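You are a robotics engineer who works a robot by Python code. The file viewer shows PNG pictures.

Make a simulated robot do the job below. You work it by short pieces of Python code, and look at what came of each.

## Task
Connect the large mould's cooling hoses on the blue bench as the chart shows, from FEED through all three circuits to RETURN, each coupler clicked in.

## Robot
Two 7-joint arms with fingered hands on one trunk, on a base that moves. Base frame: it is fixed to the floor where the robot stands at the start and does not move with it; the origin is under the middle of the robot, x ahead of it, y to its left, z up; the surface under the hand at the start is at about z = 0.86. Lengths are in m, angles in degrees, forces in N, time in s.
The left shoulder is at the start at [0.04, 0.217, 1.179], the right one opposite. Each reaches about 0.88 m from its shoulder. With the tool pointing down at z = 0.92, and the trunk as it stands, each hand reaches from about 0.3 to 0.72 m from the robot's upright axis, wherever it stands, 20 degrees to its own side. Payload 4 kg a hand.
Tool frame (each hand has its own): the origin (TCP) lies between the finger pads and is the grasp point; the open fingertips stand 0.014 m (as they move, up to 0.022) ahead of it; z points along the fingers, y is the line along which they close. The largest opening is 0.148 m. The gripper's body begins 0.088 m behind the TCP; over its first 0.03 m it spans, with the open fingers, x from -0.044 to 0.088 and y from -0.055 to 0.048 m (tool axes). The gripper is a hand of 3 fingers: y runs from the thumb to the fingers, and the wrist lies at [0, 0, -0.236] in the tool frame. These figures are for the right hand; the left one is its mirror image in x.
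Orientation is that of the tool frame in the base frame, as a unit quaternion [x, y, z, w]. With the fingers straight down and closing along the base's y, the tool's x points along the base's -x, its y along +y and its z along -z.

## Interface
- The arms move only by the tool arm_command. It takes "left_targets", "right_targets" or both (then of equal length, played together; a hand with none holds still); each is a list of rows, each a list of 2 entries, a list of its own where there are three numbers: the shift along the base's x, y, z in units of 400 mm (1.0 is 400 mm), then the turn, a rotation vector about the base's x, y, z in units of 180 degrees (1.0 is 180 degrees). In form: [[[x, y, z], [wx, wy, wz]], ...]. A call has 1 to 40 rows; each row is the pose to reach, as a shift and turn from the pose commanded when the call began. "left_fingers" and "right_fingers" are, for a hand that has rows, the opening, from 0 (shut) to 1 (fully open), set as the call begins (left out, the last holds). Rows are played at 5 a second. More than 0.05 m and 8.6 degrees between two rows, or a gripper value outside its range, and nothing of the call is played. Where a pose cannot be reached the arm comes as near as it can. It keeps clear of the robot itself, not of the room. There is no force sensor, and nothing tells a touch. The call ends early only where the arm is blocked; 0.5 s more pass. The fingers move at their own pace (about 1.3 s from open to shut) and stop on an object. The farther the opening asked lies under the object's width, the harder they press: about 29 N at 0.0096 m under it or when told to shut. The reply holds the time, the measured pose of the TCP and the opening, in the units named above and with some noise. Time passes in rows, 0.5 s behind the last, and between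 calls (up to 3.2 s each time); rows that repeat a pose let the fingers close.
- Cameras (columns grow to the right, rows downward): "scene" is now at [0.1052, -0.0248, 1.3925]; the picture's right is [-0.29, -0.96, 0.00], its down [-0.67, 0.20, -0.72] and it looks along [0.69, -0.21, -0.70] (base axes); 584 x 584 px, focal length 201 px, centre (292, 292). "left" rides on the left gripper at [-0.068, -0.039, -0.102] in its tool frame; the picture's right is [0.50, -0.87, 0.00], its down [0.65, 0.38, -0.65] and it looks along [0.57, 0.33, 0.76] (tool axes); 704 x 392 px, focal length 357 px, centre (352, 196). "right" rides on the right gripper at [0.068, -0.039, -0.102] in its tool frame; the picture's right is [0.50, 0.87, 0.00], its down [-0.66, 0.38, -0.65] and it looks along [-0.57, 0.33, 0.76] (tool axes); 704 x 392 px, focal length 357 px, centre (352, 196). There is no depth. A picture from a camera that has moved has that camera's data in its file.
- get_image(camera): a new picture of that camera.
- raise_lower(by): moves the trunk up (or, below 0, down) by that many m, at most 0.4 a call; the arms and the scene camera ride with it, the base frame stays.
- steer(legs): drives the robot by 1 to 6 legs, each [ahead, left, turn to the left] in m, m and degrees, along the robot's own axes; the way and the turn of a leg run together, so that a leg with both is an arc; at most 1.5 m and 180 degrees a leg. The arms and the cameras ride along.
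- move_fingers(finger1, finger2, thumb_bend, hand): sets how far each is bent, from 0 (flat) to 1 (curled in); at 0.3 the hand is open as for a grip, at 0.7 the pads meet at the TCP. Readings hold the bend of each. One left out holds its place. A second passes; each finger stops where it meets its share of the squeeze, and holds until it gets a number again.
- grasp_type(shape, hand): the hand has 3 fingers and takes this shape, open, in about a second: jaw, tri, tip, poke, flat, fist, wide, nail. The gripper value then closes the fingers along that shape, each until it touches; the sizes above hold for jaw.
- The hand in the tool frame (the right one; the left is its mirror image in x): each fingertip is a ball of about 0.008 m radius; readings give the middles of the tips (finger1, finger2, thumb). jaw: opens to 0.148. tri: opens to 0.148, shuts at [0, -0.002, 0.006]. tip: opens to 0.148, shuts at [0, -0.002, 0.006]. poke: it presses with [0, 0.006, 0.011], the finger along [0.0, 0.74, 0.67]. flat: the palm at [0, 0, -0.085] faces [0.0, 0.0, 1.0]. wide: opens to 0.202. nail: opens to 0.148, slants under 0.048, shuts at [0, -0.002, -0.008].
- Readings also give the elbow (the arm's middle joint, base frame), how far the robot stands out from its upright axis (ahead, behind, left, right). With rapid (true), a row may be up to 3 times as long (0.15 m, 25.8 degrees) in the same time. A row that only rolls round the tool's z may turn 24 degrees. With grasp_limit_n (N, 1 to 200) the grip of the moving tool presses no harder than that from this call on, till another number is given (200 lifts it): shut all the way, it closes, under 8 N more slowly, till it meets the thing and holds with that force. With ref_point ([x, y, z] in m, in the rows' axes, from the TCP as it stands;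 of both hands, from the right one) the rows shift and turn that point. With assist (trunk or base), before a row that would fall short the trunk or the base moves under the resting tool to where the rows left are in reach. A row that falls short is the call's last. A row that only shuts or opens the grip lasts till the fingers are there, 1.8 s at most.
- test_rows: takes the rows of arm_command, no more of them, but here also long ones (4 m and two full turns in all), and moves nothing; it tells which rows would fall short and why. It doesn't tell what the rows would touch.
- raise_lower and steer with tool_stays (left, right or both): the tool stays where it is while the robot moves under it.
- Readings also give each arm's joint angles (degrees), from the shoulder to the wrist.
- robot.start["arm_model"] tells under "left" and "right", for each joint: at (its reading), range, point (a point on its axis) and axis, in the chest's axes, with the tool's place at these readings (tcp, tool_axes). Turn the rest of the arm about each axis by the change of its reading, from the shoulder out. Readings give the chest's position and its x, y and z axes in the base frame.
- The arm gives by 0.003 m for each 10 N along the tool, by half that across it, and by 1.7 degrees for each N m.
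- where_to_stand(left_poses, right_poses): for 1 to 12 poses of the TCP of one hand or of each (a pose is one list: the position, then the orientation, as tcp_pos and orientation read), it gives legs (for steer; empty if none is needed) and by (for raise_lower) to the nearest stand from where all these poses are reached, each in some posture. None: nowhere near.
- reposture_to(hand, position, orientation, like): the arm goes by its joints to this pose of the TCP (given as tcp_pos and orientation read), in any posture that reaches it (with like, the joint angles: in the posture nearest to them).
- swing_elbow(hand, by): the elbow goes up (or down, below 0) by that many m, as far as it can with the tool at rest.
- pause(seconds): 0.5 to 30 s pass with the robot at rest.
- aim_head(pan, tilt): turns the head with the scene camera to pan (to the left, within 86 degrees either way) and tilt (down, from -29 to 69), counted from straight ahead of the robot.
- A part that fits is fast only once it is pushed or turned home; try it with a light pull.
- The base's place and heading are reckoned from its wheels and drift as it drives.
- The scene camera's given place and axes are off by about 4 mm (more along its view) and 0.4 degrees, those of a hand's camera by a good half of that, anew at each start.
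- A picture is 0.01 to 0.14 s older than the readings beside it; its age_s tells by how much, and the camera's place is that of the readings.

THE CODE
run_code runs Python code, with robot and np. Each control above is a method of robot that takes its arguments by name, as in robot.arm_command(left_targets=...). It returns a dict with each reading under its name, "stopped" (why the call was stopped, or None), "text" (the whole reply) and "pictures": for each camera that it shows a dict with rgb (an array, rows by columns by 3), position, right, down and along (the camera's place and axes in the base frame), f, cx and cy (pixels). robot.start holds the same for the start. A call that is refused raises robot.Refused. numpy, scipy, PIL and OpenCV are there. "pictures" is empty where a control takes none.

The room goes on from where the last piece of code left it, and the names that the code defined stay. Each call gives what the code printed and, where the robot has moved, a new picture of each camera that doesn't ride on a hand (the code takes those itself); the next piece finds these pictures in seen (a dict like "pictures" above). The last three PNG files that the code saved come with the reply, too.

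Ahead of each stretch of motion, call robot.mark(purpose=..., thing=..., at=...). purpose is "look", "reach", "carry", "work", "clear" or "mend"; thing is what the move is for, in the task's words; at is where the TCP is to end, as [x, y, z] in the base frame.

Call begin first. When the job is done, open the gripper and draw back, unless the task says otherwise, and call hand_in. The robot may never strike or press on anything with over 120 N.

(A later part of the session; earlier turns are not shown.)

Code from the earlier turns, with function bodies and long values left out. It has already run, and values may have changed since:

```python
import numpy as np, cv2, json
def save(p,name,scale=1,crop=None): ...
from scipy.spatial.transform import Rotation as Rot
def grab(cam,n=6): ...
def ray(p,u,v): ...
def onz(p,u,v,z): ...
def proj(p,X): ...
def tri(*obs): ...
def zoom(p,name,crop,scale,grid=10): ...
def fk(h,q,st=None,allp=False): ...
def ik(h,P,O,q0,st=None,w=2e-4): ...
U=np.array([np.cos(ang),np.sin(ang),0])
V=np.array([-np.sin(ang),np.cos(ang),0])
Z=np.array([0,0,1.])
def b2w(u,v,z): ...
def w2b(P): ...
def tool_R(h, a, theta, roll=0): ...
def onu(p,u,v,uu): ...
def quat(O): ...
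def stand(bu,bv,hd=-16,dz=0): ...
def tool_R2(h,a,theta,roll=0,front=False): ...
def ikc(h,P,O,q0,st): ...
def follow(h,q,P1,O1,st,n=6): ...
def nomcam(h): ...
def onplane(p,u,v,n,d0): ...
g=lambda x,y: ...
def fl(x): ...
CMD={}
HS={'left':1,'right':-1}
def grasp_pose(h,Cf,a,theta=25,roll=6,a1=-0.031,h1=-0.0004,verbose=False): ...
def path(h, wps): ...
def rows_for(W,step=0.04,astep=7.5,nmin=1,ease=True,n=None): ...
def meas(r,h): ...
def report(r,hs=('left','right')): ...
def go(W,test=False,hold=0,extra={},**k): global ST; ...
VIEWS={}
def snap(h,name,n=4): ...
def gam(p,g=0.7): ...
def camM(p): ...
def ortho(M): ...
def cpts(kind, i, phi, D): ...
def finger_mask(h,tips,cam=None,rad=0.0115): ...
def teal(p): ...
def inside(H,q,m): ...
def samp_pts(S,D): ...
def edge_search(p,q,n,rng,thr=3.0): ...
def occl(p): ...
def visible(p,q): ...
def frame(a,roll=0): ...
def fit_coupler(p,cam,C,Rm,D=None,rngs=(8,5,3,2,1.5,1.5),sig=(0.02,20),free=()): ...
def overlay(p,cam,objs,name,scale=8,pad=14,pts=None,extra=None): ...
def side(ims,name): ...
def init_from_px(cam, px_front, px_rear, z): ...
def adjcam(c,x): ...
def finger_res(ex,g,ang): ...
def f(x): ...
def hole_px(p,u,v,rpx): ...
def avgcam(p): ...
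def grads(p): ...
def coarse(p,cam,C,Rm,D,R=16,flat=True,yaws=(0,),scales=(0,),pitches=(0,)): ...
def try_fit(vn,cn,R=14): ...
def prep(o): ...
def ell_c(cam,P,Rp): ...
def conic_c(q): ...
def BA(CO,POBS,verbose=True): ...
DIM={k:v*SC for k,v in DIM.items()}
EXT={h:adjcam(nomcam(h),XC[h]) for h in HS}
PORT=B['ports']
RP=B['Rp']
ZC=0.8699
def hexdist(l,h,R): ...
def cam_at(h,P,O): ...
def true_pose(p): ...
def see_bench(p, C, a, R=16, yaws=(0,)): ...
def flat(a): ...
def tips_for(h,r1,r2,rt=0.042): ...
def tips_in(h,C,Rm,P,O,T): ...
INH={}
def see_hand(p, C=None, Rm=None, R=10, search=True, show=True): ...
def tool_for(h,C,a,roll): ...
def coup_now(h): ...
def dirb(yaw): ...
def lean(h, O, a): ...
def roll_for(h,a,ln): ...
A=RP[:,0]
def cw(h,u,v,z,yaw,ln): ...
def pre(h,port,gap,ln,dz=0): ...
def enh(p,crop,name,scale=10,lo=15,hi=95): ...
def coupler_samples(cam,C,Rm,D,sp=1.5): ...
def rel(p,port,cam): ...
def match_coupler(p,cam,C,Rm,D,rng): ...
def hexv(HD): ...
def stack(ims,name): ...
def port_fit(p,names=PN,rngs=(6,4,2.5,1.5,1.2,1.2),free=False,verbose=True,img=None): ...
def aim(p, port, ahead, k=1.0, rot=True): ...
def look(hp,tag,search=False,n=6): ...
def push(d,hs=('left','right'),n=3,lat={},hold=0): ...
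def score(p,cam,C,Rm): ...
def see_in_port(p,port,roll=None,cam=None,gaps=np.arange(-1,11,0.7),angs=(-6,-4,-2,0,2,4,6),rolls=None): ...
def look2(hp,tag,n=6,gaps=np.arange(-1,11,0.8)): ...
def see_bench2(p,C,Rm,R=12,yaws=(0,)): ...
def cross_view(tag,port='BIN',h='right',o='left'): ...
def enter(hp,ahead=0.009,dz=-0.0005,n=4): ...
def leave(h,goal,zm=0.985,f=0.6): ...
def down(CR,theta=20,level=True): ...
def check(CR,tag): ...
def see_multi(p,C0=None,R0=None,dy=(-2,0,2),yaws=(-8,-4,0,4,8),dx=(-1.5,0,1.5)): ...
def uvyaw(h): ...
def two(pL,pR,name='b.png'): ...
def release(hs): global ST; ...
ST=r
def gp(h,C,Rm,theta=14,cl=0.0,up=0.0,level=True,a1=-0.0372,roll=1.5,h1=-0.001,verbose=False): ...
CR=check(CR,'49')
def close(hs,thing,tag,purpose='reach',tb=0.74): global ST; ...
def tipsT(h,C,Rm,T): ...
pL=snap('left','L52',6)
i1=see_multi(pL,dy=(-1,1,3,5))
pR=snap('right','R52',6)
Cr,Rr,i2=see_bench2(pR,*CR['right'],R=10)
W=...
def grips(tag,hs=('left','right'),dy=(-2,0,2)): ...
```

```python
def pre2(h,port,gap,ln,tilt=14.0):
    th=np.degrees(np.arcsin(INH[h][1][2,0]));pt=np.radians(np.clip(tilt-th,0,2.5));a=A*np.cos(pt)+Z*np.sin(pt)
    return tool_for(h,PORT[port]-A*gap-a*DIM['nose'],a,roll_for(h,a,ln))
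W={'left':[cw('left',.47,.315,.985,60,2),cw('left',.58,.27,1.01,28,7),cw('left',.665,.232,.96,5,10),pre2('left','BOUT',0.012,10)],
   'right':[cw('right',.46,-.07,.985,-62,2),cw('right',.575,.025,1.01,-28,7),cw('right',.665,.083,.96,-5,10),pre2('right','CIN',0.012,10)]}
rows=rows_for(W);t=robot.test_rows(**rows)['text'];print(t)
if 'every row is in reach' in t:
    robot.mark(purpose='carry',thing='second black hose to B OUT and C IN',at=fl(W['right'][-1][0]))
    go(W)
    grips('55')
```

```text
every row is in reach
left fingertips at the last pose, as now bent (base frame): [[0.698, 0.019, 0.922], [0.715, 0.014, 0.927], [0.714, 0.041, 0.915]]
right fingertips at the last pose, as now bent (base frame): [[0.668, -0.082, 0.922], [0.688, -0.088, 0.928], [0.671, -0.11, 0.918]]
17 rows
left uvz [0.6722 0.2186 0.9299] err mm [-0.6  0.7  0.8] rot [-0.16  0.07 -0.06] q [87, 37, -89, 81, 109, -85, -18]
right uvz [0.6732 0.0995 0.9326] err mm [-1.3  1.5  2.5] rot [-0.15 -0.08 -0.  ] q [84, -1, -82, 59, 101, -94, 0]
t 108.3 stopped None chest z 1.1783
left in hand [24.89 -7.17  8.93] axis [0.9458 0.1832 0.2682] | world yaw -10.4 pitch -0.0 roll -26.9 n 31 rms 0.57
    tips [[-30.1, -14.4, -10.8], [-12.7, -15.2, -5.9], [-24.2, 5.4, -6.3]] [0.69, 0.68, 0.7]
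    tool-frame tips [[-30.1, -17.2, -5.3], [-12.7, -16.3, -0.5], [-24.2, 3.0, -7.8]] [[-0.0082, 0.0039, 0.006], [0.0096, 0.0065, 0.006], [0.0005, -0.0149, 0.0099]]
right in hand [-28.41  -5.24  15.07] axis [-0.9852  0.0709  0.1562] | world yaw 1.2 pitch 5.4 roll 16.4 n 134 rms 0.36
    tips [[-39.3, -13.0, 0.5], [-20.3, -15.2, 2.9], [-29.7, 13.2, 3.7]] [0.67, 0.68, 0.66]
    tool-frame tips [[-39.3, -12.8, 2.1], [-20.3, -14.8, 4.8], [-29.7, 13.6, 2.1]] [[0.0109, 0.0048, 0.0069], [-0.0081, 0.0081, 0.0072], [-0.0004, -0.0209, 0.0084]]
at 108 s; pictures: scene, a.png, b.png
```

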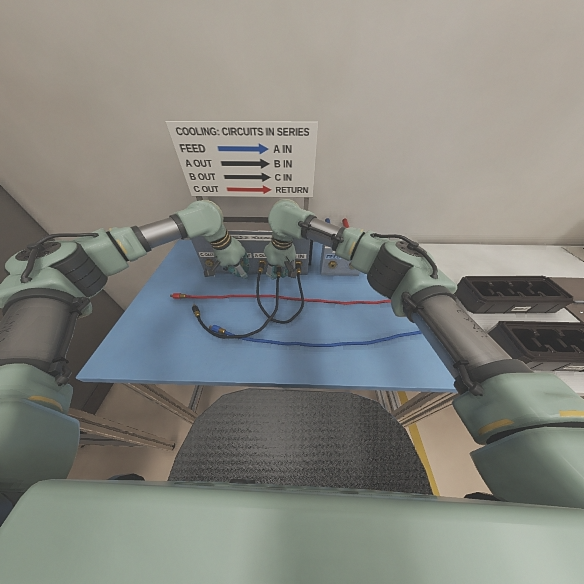

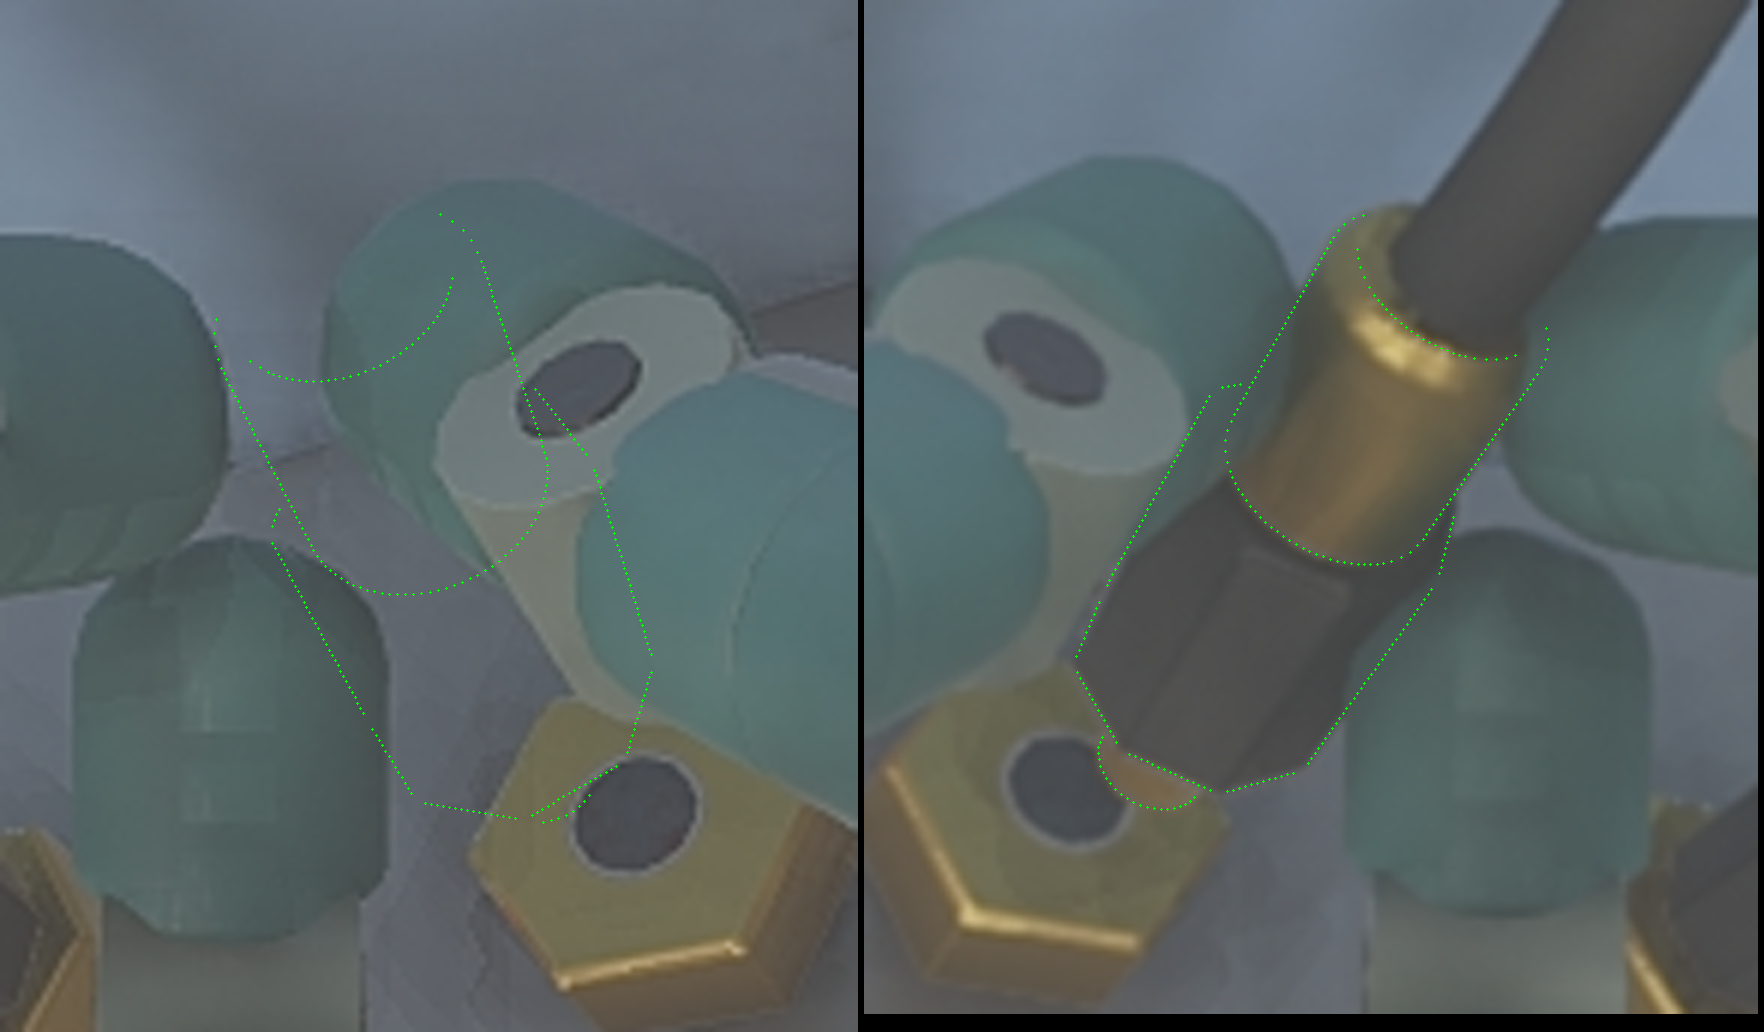

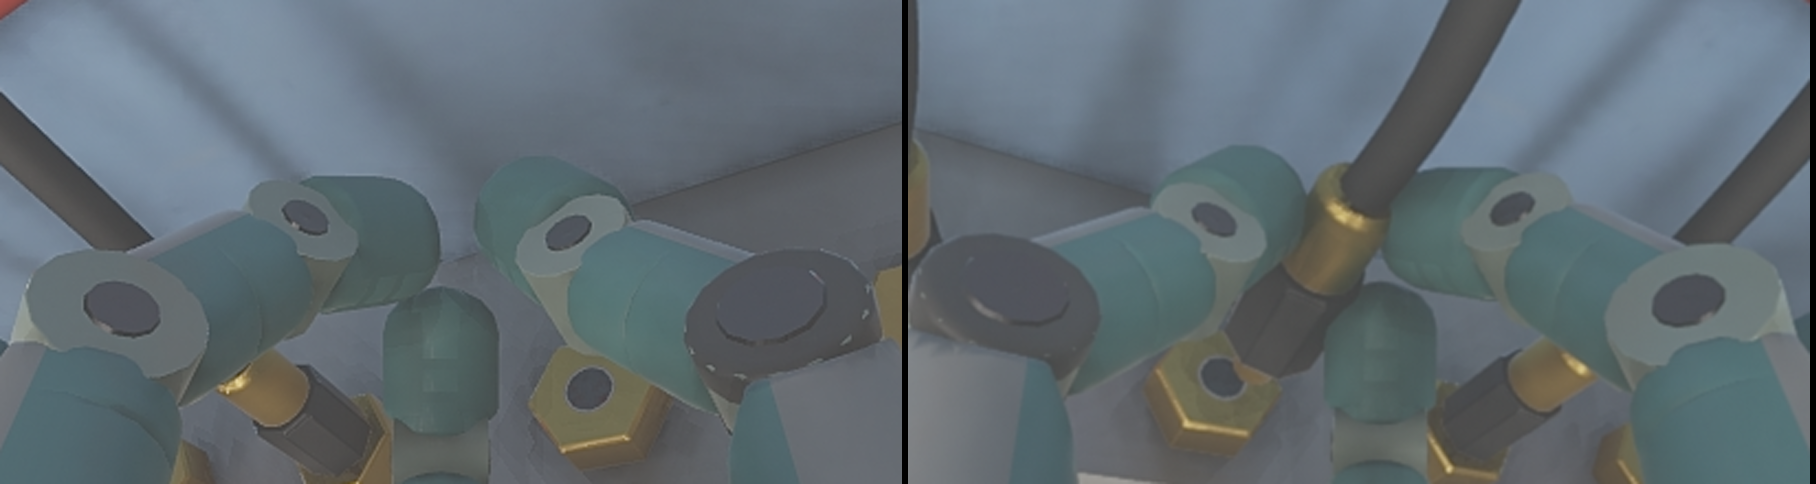

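```python
ps=look({'right':'CIN'},'56')
pS=grab('scene',8);zoom(pS,'c.png',(160,240,330,360),8)
```

```text
right in hand [-28.27  -5.34  14.94] axis [-0.9849  0.0699  0.1581] | world yaw 1.1 pitch 5.2 roll 15.2 n 138 rms 0.38
    tips [[-39.1, -13.0, 0.6], [-20.2, -15.2, 3.1], [-29.6, 13.3, 3.2]] [0.67, 0.68, 0.66]
right cam shift [-0.02  0.36  0.02 -0.02 -0.02  0.02  0.    0.11 -0.01  0.  ] {'AOUT': (0, 10, 0.13), 'CIN': (37, 69, 0.11), 'BIN': (0, 32, 0.23)}
right CIN nose tip (ahead,left,up) mm [-12.6    2.     4.65] yaw 0.9 pitch 5.3 | tcp-cmd [-0.6  0.5  2.2]
at 108 s; pictures: a.png, b.png, c.png
```

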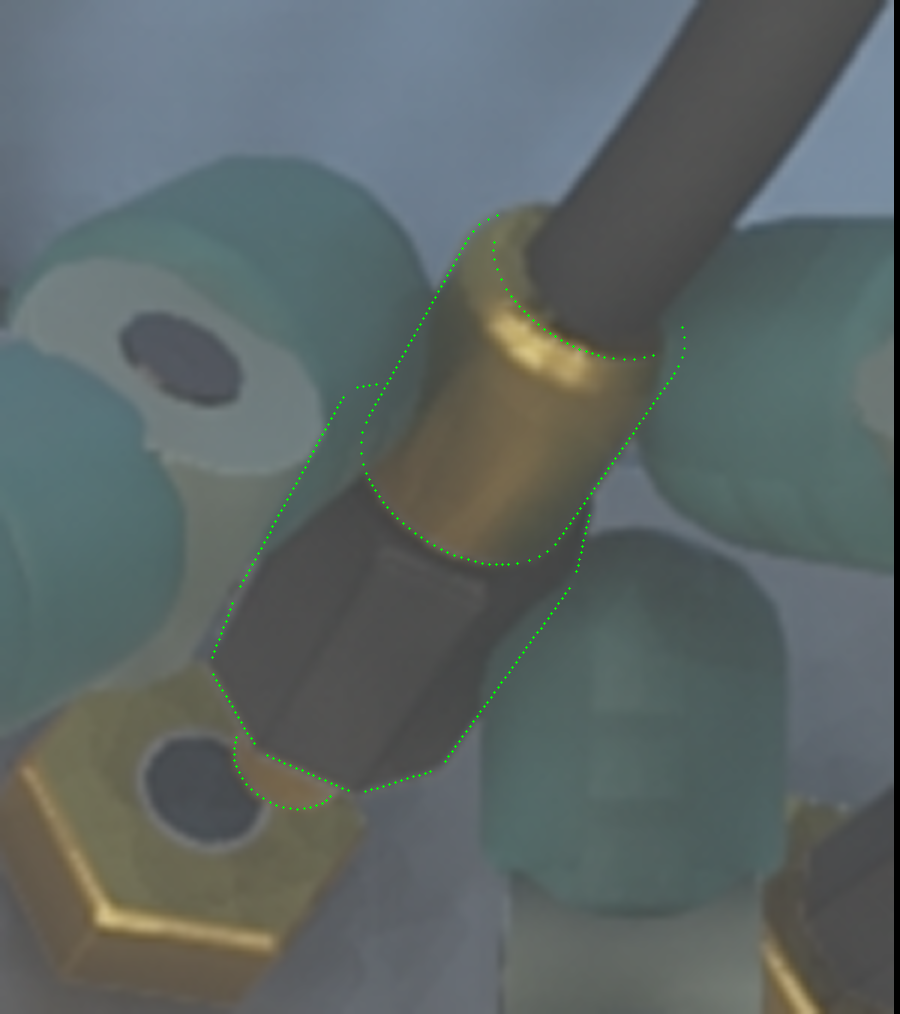

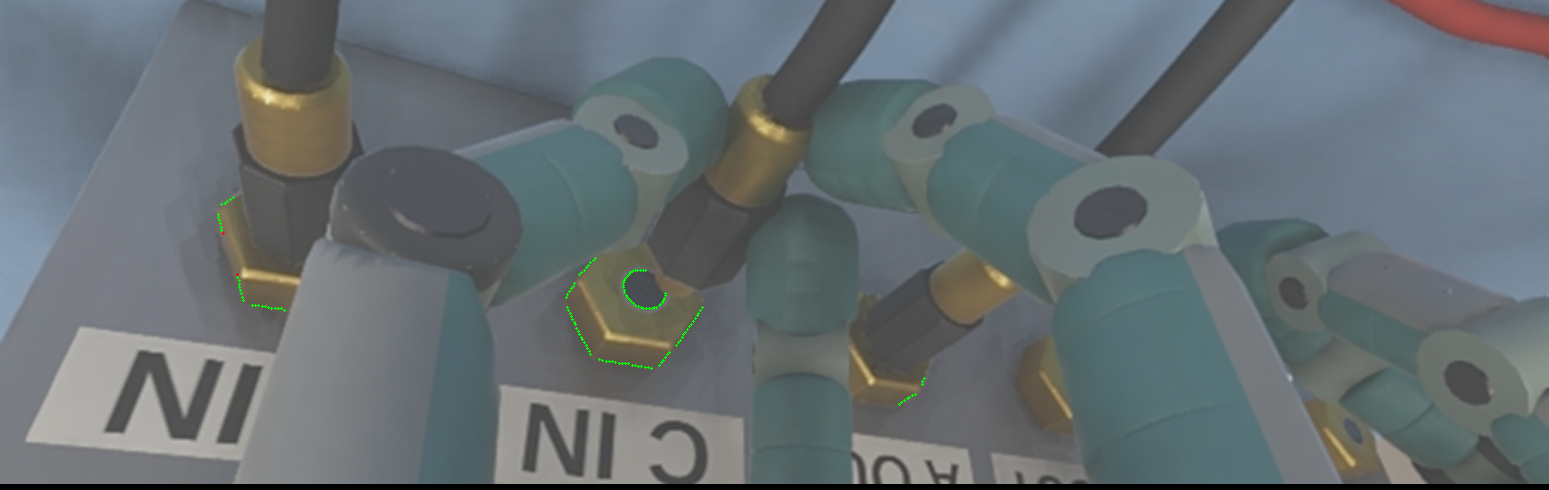

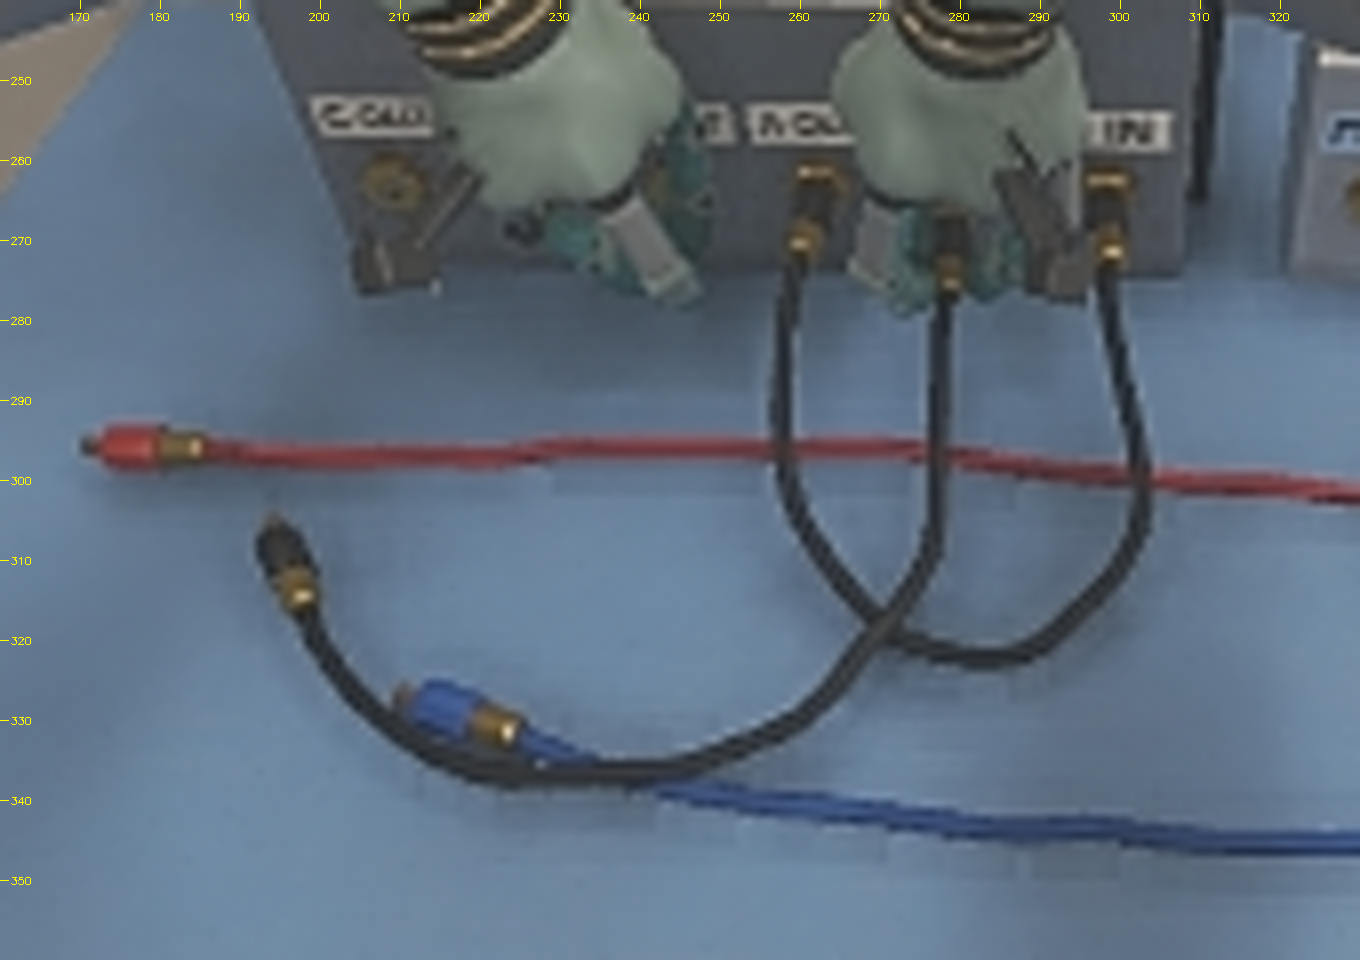

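```python
def aim2(p,port,ahead,pitch=0.0,k=1.0,dz=-0.0005,dl=0.0):
    h=p['cam'];P,M,d=rel(p,port,p['camw']);C,Rm=p['inh'];a=M@Rm[:,0];pt=np.radians(pitch);At=A*np.cos(pt)+RP[:,2]*np.sin(pt)
    dR=Rot.from_rotvec(np.cross(a,At)).as_matrix();M2=dR@M
    P2=PORT[port]+A*ahead+Z*dz+V*dl-M2@(C+Rm[:,0]*DIM['nose'])
    return P2+k*(p['cmd'][0]-P),dR@p['cmd'][1]
W={'right':[aim2(ps['right'],'CIN',-0.003,pitch=2.5,k=0.7)]}
robot.mark(purpose='carry',thing='second black hose coupler to C IN',at=fl(W['right'][-1][0]))
go(W,nmin=3)
ps=look({'right':'CIN'},'57')
```

```text
right CIN nose tip (ahead,left,up) mm [-12.6    2.     4.65] yaw 0.9 pitch 5.3 | tcp-cmd [-0.6  0.5  2.2]
3 rows
right uvz [0.6848 0.0978 0.9279] err mm [0.4 1.  0.2] rot [ 0.19  0.18 -0.03] q [84, -4, -80, 50, 104, -95, -5]
t 109.5 stopped None chest z 1.1783
right in hand [-28.17  -5.43  14.74] axis [-0.9854  0.0677  0.1563] | world yaw 0.1 pitch 2.4 roll 14.4 n 144 rms 0.39
    tips [[-39.0, -13.0, 0.7], [-20.0, -15.2, 3.3], [-29.4, 13.3, 2.8]] [0.67, 0.68, 0.66]
right cam shift [ 0.16 -0.07 -0.27  0.01 -0.05  0.02  0.    0.02 -0.02  0.01] {'BOUT': (0, 11, 0.26), 'AOUT': (0, 29, 0.13), 'CIN': (30, 81, 0.12), 'BIN': (0, 37, 0.19)}
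right CIN nose tip (ahead,left,up) mm [-2.59  0.28 -2.02] yaw -0.1 pitch 2.3 | tcp-cmd [0.2 0.7 0.1]
at 109 s; pictures: scene, a.png, b.png
```

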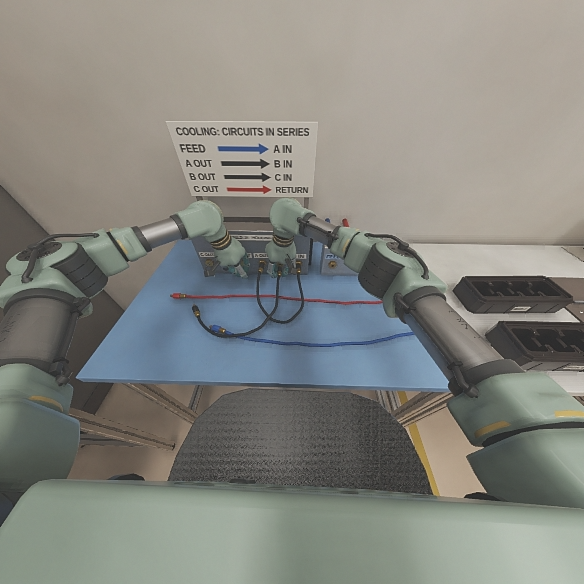

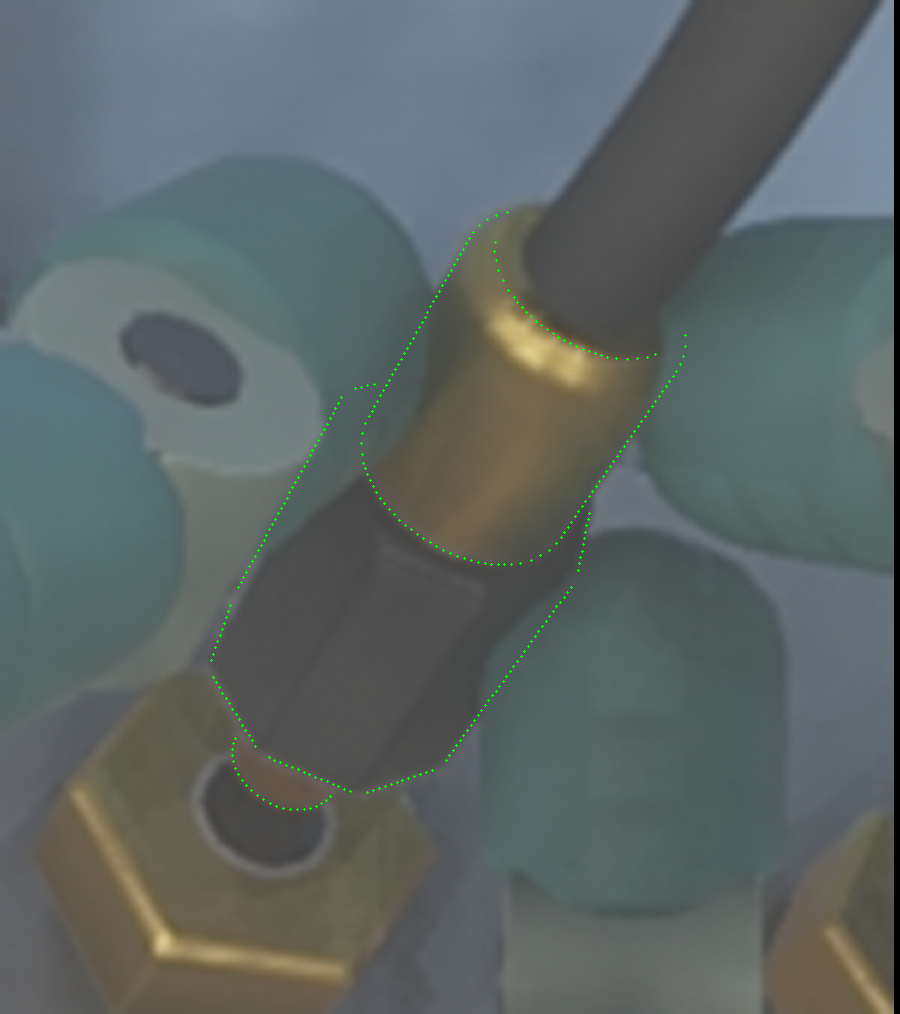

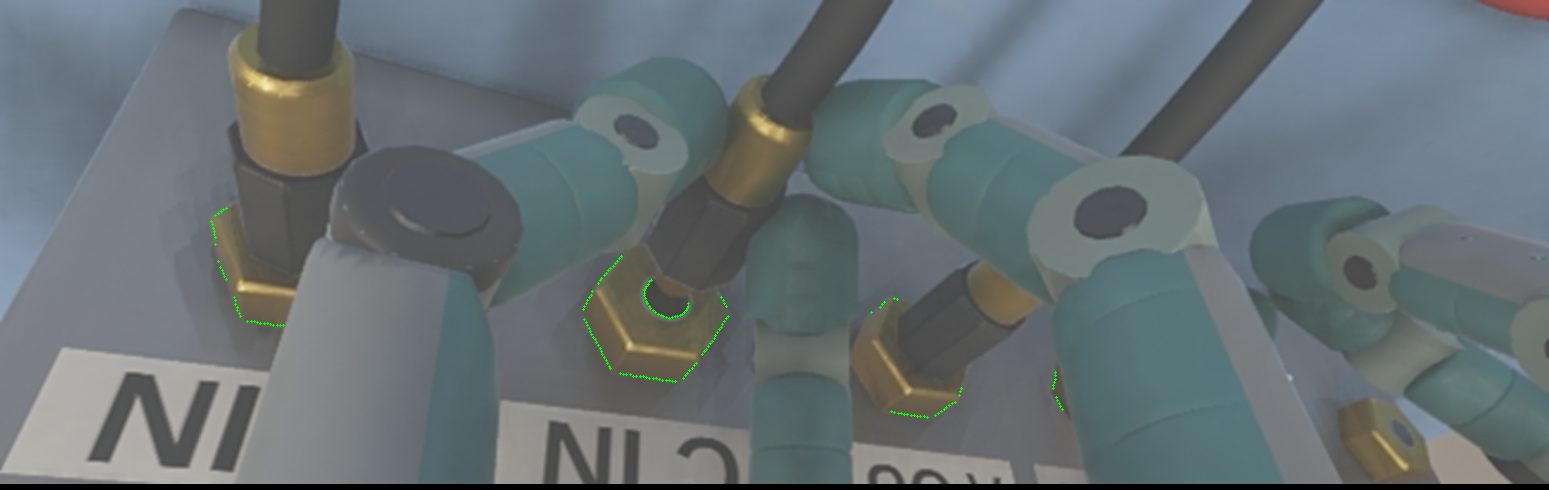

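```python
P,O=aim2(ps['right'],'CIN',0.0058,pitch=2.5,dz=-0.0006)
W={'right':[(P-A*0.007,O),(P,O)]}
go({'right':[(P+A*0.016,O)]},test=True)
robot.mark(purpose='work',thing='second black hose coupler into C IN',at=fl(P))
go(W,nmin=4,ease=False)
print(ST['right_fingertips'])
ps=look2({'right':'CIN'},'58')
```

```text
right CIN nose tip (ahead,left,up) mm [-2.59  0.28 -2.02] yaw -0.1 pitch 2.3 | tcp-cmd [0.2 0.7 0.1]
1 rows: every row is in reach
right fingertips at the last pose, as now bent (base frame): [[0.701, -0.093, 0.921], [0.719, -0.097, 0.925], [0.703, -0.121, 0.916]]
4 rows
right uvz [0.6922 0.0987 0.9282] err mm [-0.5  2.2 -0.8] rot [ 0.18  0.32 -0.03] q [84, -5, -79, 46, 104, -94, -8]
t 110.9 stopped None chest z 1.1795
[[0.0084, 0.0072, 0.0054], [-0.0093, 0.0074, 0.0053], [0.0003, -0.0203, 0.0085]]
right CIN sleeve front (ahead,left,up) mm [-7.2   0.59 -0.68] yaw -2.8 pitch 3.4 roll 18.9 score 3.46 rms 0.29 116
    tcp-cmd [-0.9  1.5 -0.3] in hand [-27.6  -5.5  13.7] tips [[-36.4, -13.9, 1.5], [-18.9, -14.1, 3.9], [-28.7, 13.8, 3.6]]
chest [0.0436 0.0234 1.1795] [0.005, 0.0, 1.0]
at 111 s; pictures: scene, a.png
```

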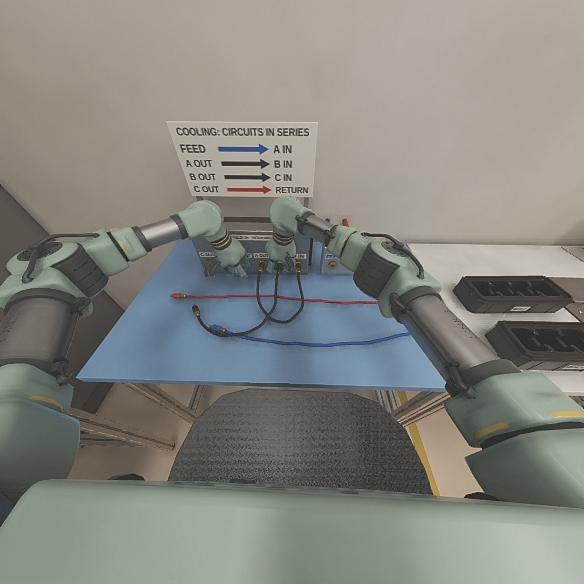

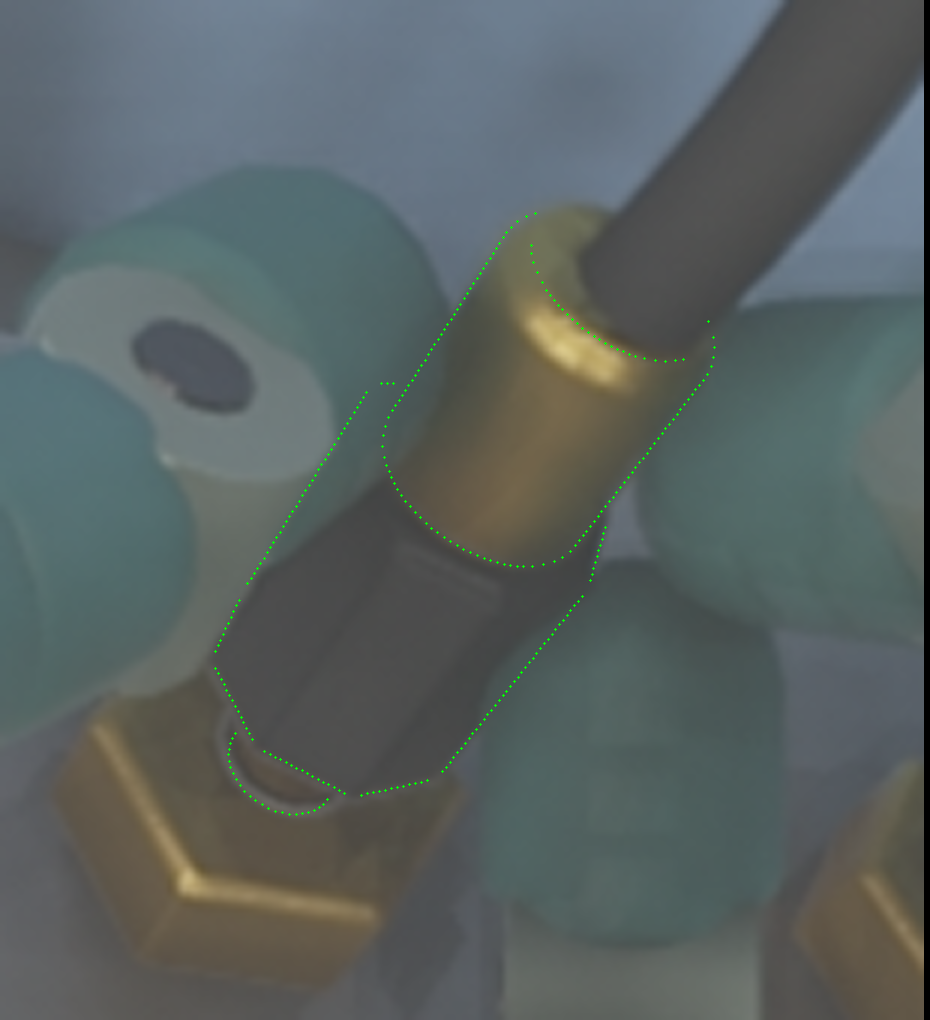

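```python
W={'right':[(CMD['right'][0]-V*0.0018+A*0.001+Z*0.0005,CMD['right'][1])]}
robot.mark(purpose='work',thing='second black hose coupler into C IN',at=fl(W['right'][-1][0]))
go(W,nmin=1,extra={'grasp_limit_n':200})
print(ST['right_bend'],ST['right_fingertips'])
r=robot.move_fingers(thumb_bend=0.74,hand='right');ST=r;print(ST['right_bend'],ST['right_fingertips']);report(r,['right'])
ps=look2({'right':'CIN'},'59');print(tipsT('right',*INH['right'],ST['right_fingertips']));two(VIEWS['R58'],VIEWS['R59'])
```

```text
1 rows
right uvz [0.6937 0.0975 0.9295] err mm [-0.   2.7  0. ] rot [0.19 0.09 0.07] q [84, -5, -79, 45, 104, -94, -8]
t 112.0 stopped None chest z 1.1795
[0.64, 0.69, 0.66] [[0.0195, 0.0013, 0.0064], [-0.0093, 0.0059, 0.0068], [-0.0001, -0.0232, 0.0099]]
[0.69, 0.62, 0.68] [[0.0021, 0.0161, 0.0042], [-0.0142, 0.0153, 0.0093], [-0.0001, -0.009, 0.0034]]
right uvz [0.6927 0.0946 0.9295] err mm [-1.1 -0.2  0. ] rot [0.19 0.07 0.18] q [84, -5, -79, 46, 103, -94, -8]
t 113.0 stopped None chest z 1.1796
right CIN sleeve front (ahead,left,up) mm [-3.93  0.29  0.24] yaw 5.5 pitch 1.2 roll 17.6 score 1.99 rms 0.23 28
    tcp-cmd [-0.6 -0.   0.3] in hand [-29.1  -2.6  14.9] tips [[-29.5, -23.9, 1.4], [-12.8, -20.3, 0.0], [-31.4, 0.8, 5.7]]
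chest [0.0431 0.0223 1.1796] [0.004, -0.0006, 1.0]
[[-29.5, -23.4, 5.1], [-12.8, -20.0, 3.2], [-31.4, 1.7, 5.5]]
at 113 s; pictures: scene, a.png, b.png
```

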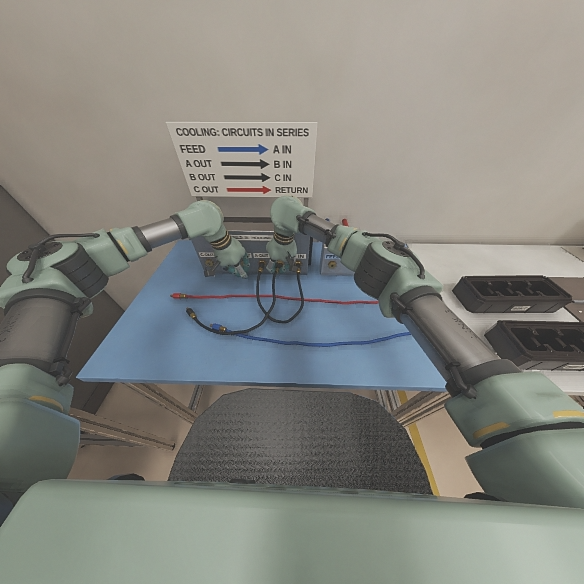

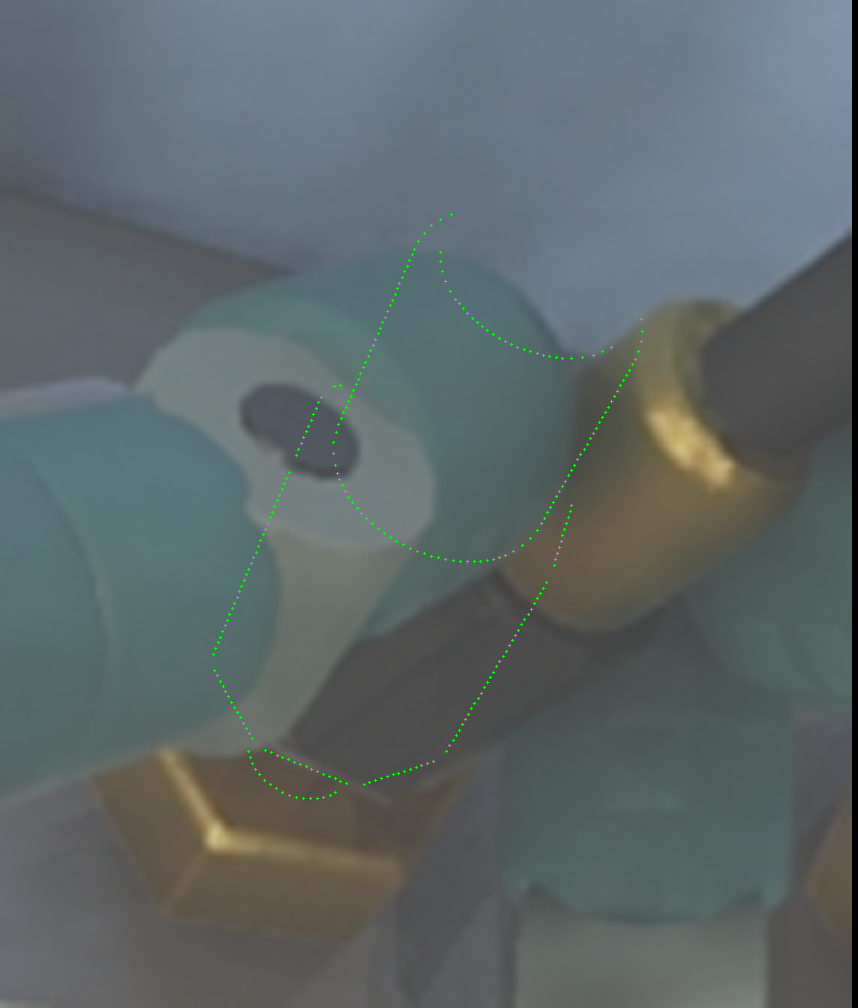

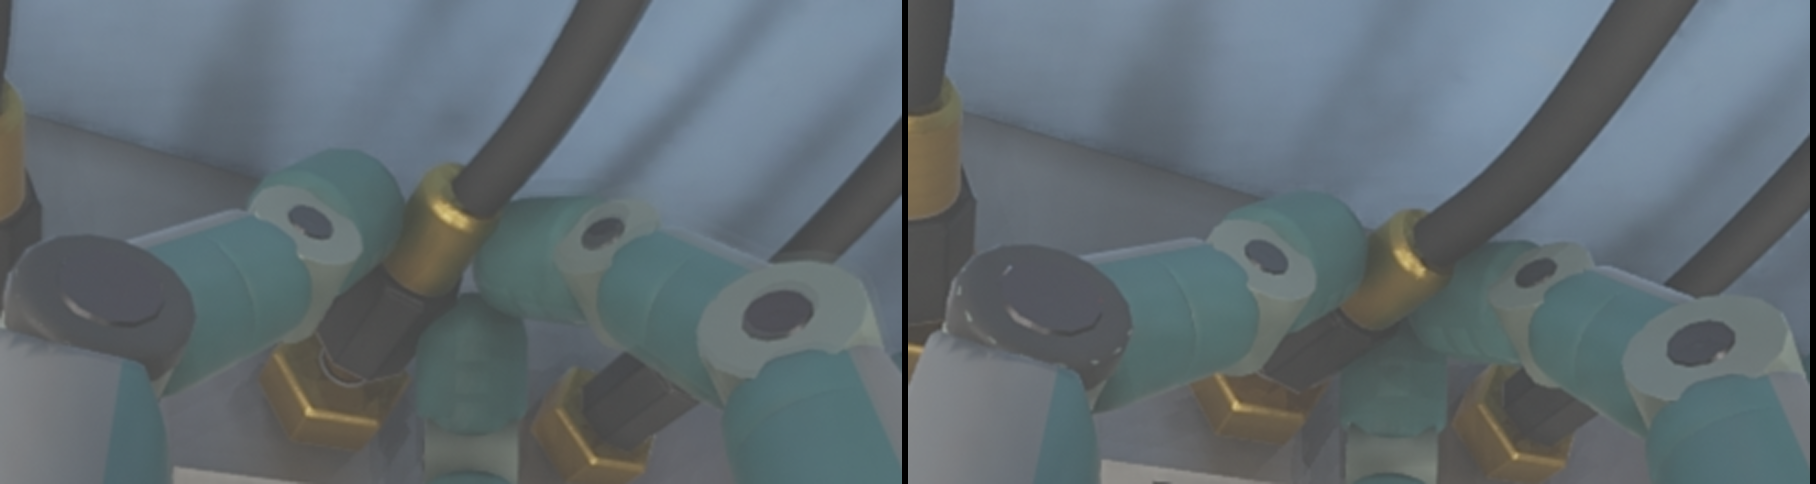

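```python
pR=snap('right','R60',6);save(pR,'b.png',2)
def see_wide(p,C0,R0,dys=(-4,0,4,8,12),yaws=(-20,-15,-10,-5,0,5,10),pts=(-5,0,5,10),dxs=(-2,0,2),dzs=(-2,0)):
    h=p['cam'];cam=EXT[h];c=[]
    for y in dys:
        for x in dxs:
          for z in dzs:
            for yw in yaws:
                for pt in pts:
                    Rm=Rot.from_euler('ZY',[-HS[h]*-yw,-HS[h]*-pt],degrees=True).as_matrix()@R0
                    M=C0-0.03*R0[:,0]+np.array([x,y,z])*1e-3;C=M+0.03*Rm[:,0]
                    c.append((score(p,cam,C,Rm),C,Rm))
    c.sort(key=lambda t:-t[0]);out=[]
    for s_,C,Rm in c[:10]:
        C,Rm,D,I=fit_coupler(p,cam,C,Rm,rngs=(4,3,2,2,1.5,1.5),sig=(0.003,[15,8,8]));out.append((score(p,cam,C,Rm),C,Rm,I))
    s_,C,Rm,I=max(out,key=lambda t:t[0]);INH[h]=(C,Rm);print('score',s_)
    return see_hand(p,search=False)
im=see_wide(pR,*VIEWS['R58']['inh'],dys=(4,7,10,13),yaws=(-24,-18,-12,-6,0,6,12,18),pts=(-8,-4,0,4,8));side([im],'a.png')
port_fit(pR);rel(pR,'CIN',pR['camw']);print(tipsT('right',*INH['right'],ST['right_fingertips']))
pL=snap('left','L60',6);enh(pL,(0,120,260,330),'c.png',5,10,110)
```

```text
score 2.6665328119244074
right in hand [-27.33  -1.72  13.87] axis [-0.9564 -0.1547  0.2476] | world yaw -11.3 pitch -5.1 roll 8.1 n 73 rms 0.26
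    tips [[-33.3, -12.8, 2.4], [-16.3, -14.6, 1.6], [-27.5, 11.8, 2.9]] [0.69, 0.62, 0.68]
right cam shift [ 0.11 -0.12 -0.    0.02  0.03  0.03 -0.   -0.   -0.04  0.01] {'AOUT': (0, 25, 0.09), 'CIN': (0, 42, 0.11), 'BIN': (0, 56, 0.29)}
right CIN nose tip (ahead,left,up) mm [ 4.98 -1.04  0.09] yaw -11.4 pitch -5.1 | tcp-cmd [-0.6 -0.   0.3]
[[-33.3, -12.9, 1.5], [-16.3, -14.7, 0.5], [-27.5, 11.5, 3.8]]
at 113 s; pictures: b.png, a.png, c.png
```

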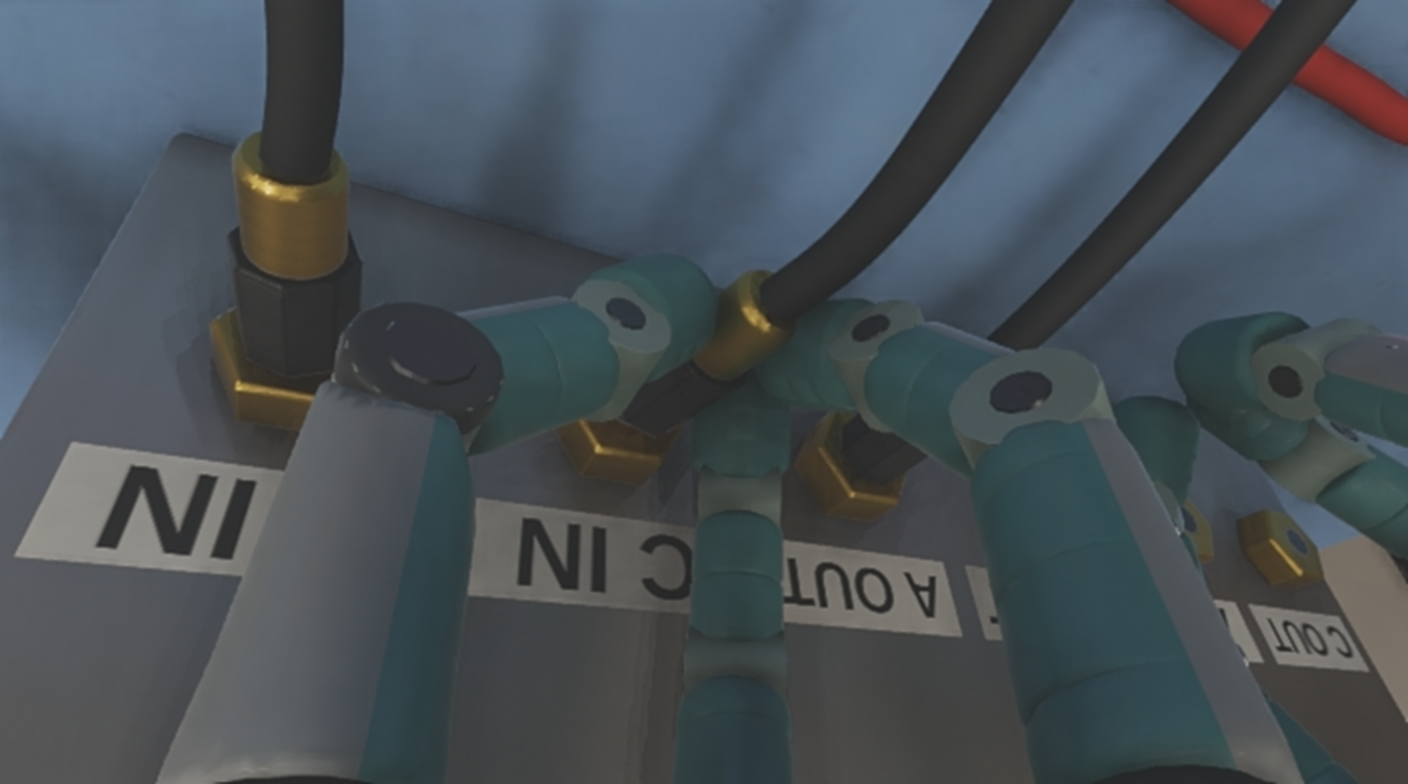

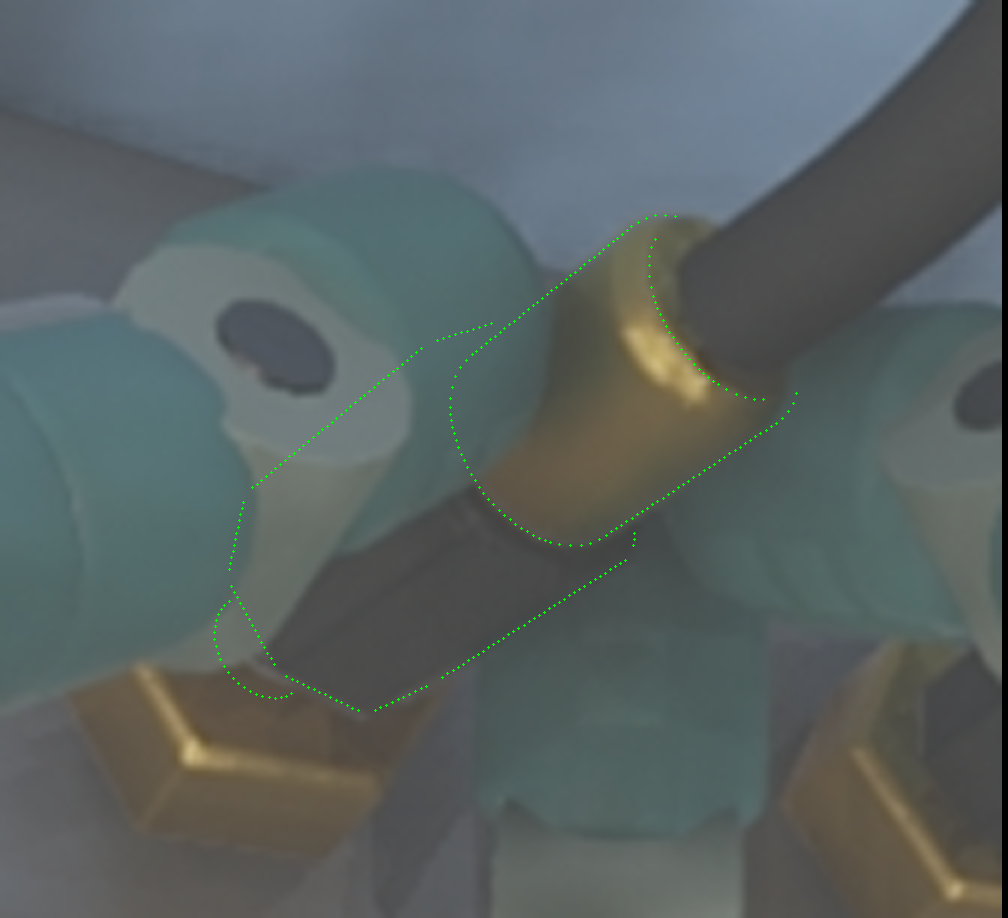

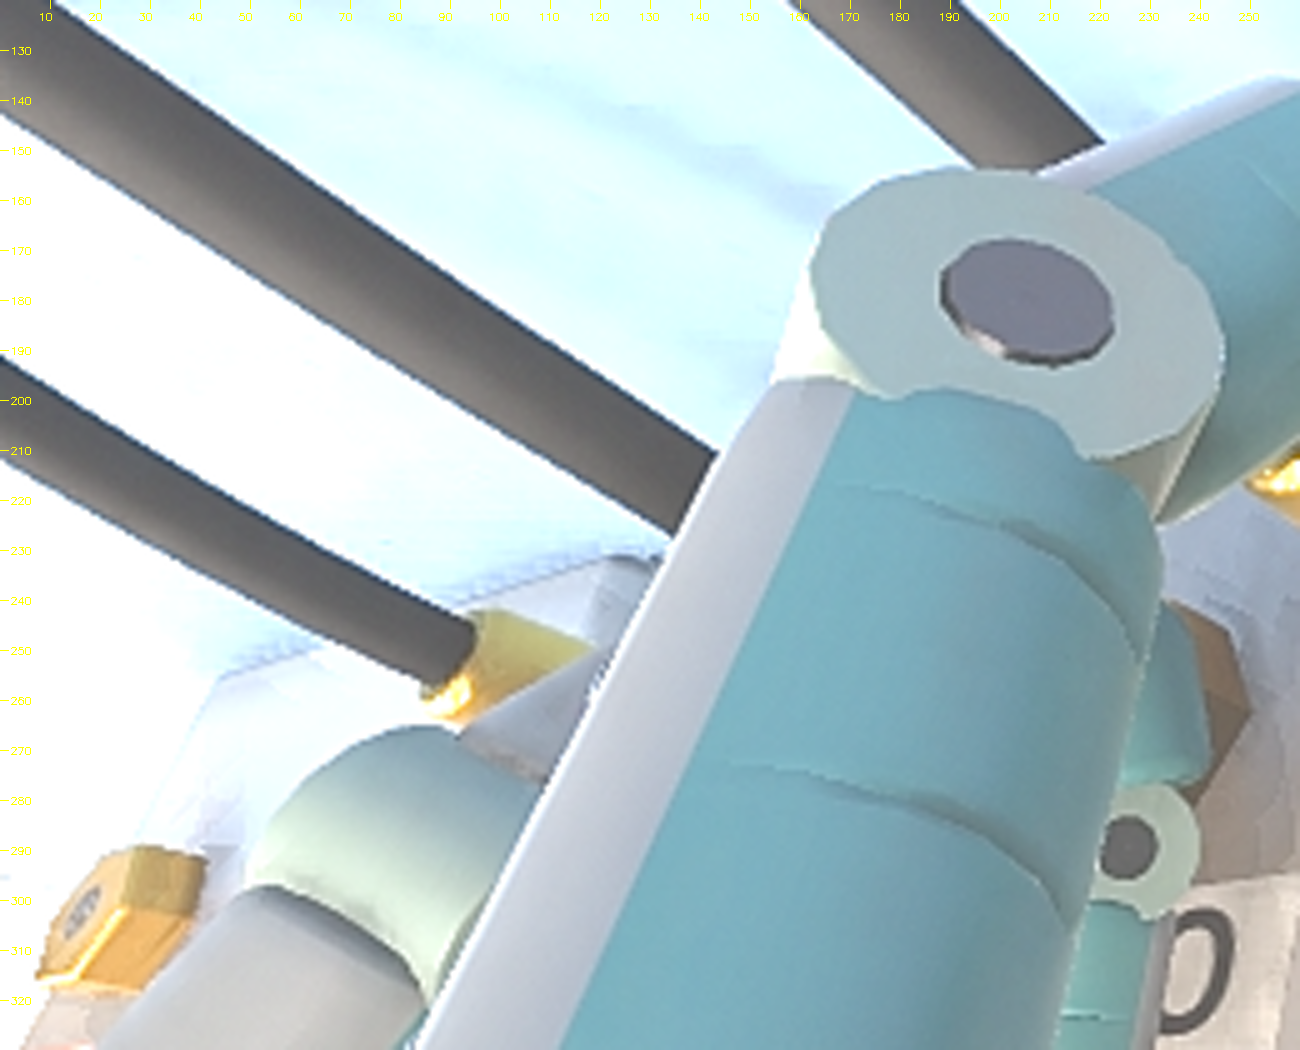

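```python
def about(h,pivot,rv_deg):
    P,O=CMD[h];dR=Rot.from_rotvec(np.radians(rv_deg)).as_matrix();return pivot+dR@(P-pivot),dR@O
P,O=about('right',PORT['CIN']+A*0.002,-V*3.5)
P=P-V*0.0065+A*0.0003
print(w2b(P-CMD['right'][0])*1e3,w2b(O[:,2]))
robot.mark(purpose='mend',thing='second black hose coupler in C IN (straighten)',at=fl(P))
go({'right':[(P,O)]},nmin=3)
print(ST['right_bend'],ST['right_fingertips'])
pR=snap('right','R61',6)
im=see_wide(pR,*INH['right'],dys=(-4,-2,0,2),yaws=(-18,-12,-6,0,6,12,18),pts=(-8,-4,0,4,8),dzs=(-1,1));side([im],'a.png')
port_fit(pR);rel(pR,'CIN',pR['camw']);print(tipsT('right',*INH['right'],ST['right_fingertips']));two(VIEWS['R60'],pR)
```

```text
[-0.2035 -6.4991 -2.2561] [ 0.2599  0.1665 -0.9512]
3 rows
right uvz [0.6923 0.0933 0.93  ] err mm [-1.2  5.1  2.8] rot [0.17 0.19 0.29] q [83, -2, -80, 54, 100, -92, -4]
t 114.1 stopped None chest z 1.1788
[0.69, 0.61, 0.68] [[0.0013, 0.0176, 0.0047], [-0.0142, 0.0169, 0.011], [0.0001, -0.0061, 0.0017]]
score 2.590866232135211
right in hand [-27.76   0.8   15.43] axis [-0.9463 -0.1572  0.2826] | world yaw -10.9 pitch -3.8 roll 5.8 n 64 rms 0.24
    tips [[-33.2, -11.5, 2.9], [-16.6, -13.6, 1.4], [-29.2, 12.0, 4.3]] [0.69, 0.61, 0.68]
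right cam shift [ 0.8  -0.34  0.54  0.03  0.04  0.04  0.   -0.01 -0.03  0.01] {'AOUT': (0, 12, 0.12), 'CIN': (0, 40, 0.13), 'BIN': (0, 51, 0.33)}
right CIN nose tip (ahead,left,up) mm [ 5.62 -0.58 -0.04] yaw -11.0 pitch -3.9 | tcp-cmd [-1.2  4.1  1.4]
[[-33.2, -11.8, 1.4], [-16.6, -13.7, -0.3], [-29.2, 11.4, 5.7]]
at 114 s; pictures: scene, a.png, b.png
```

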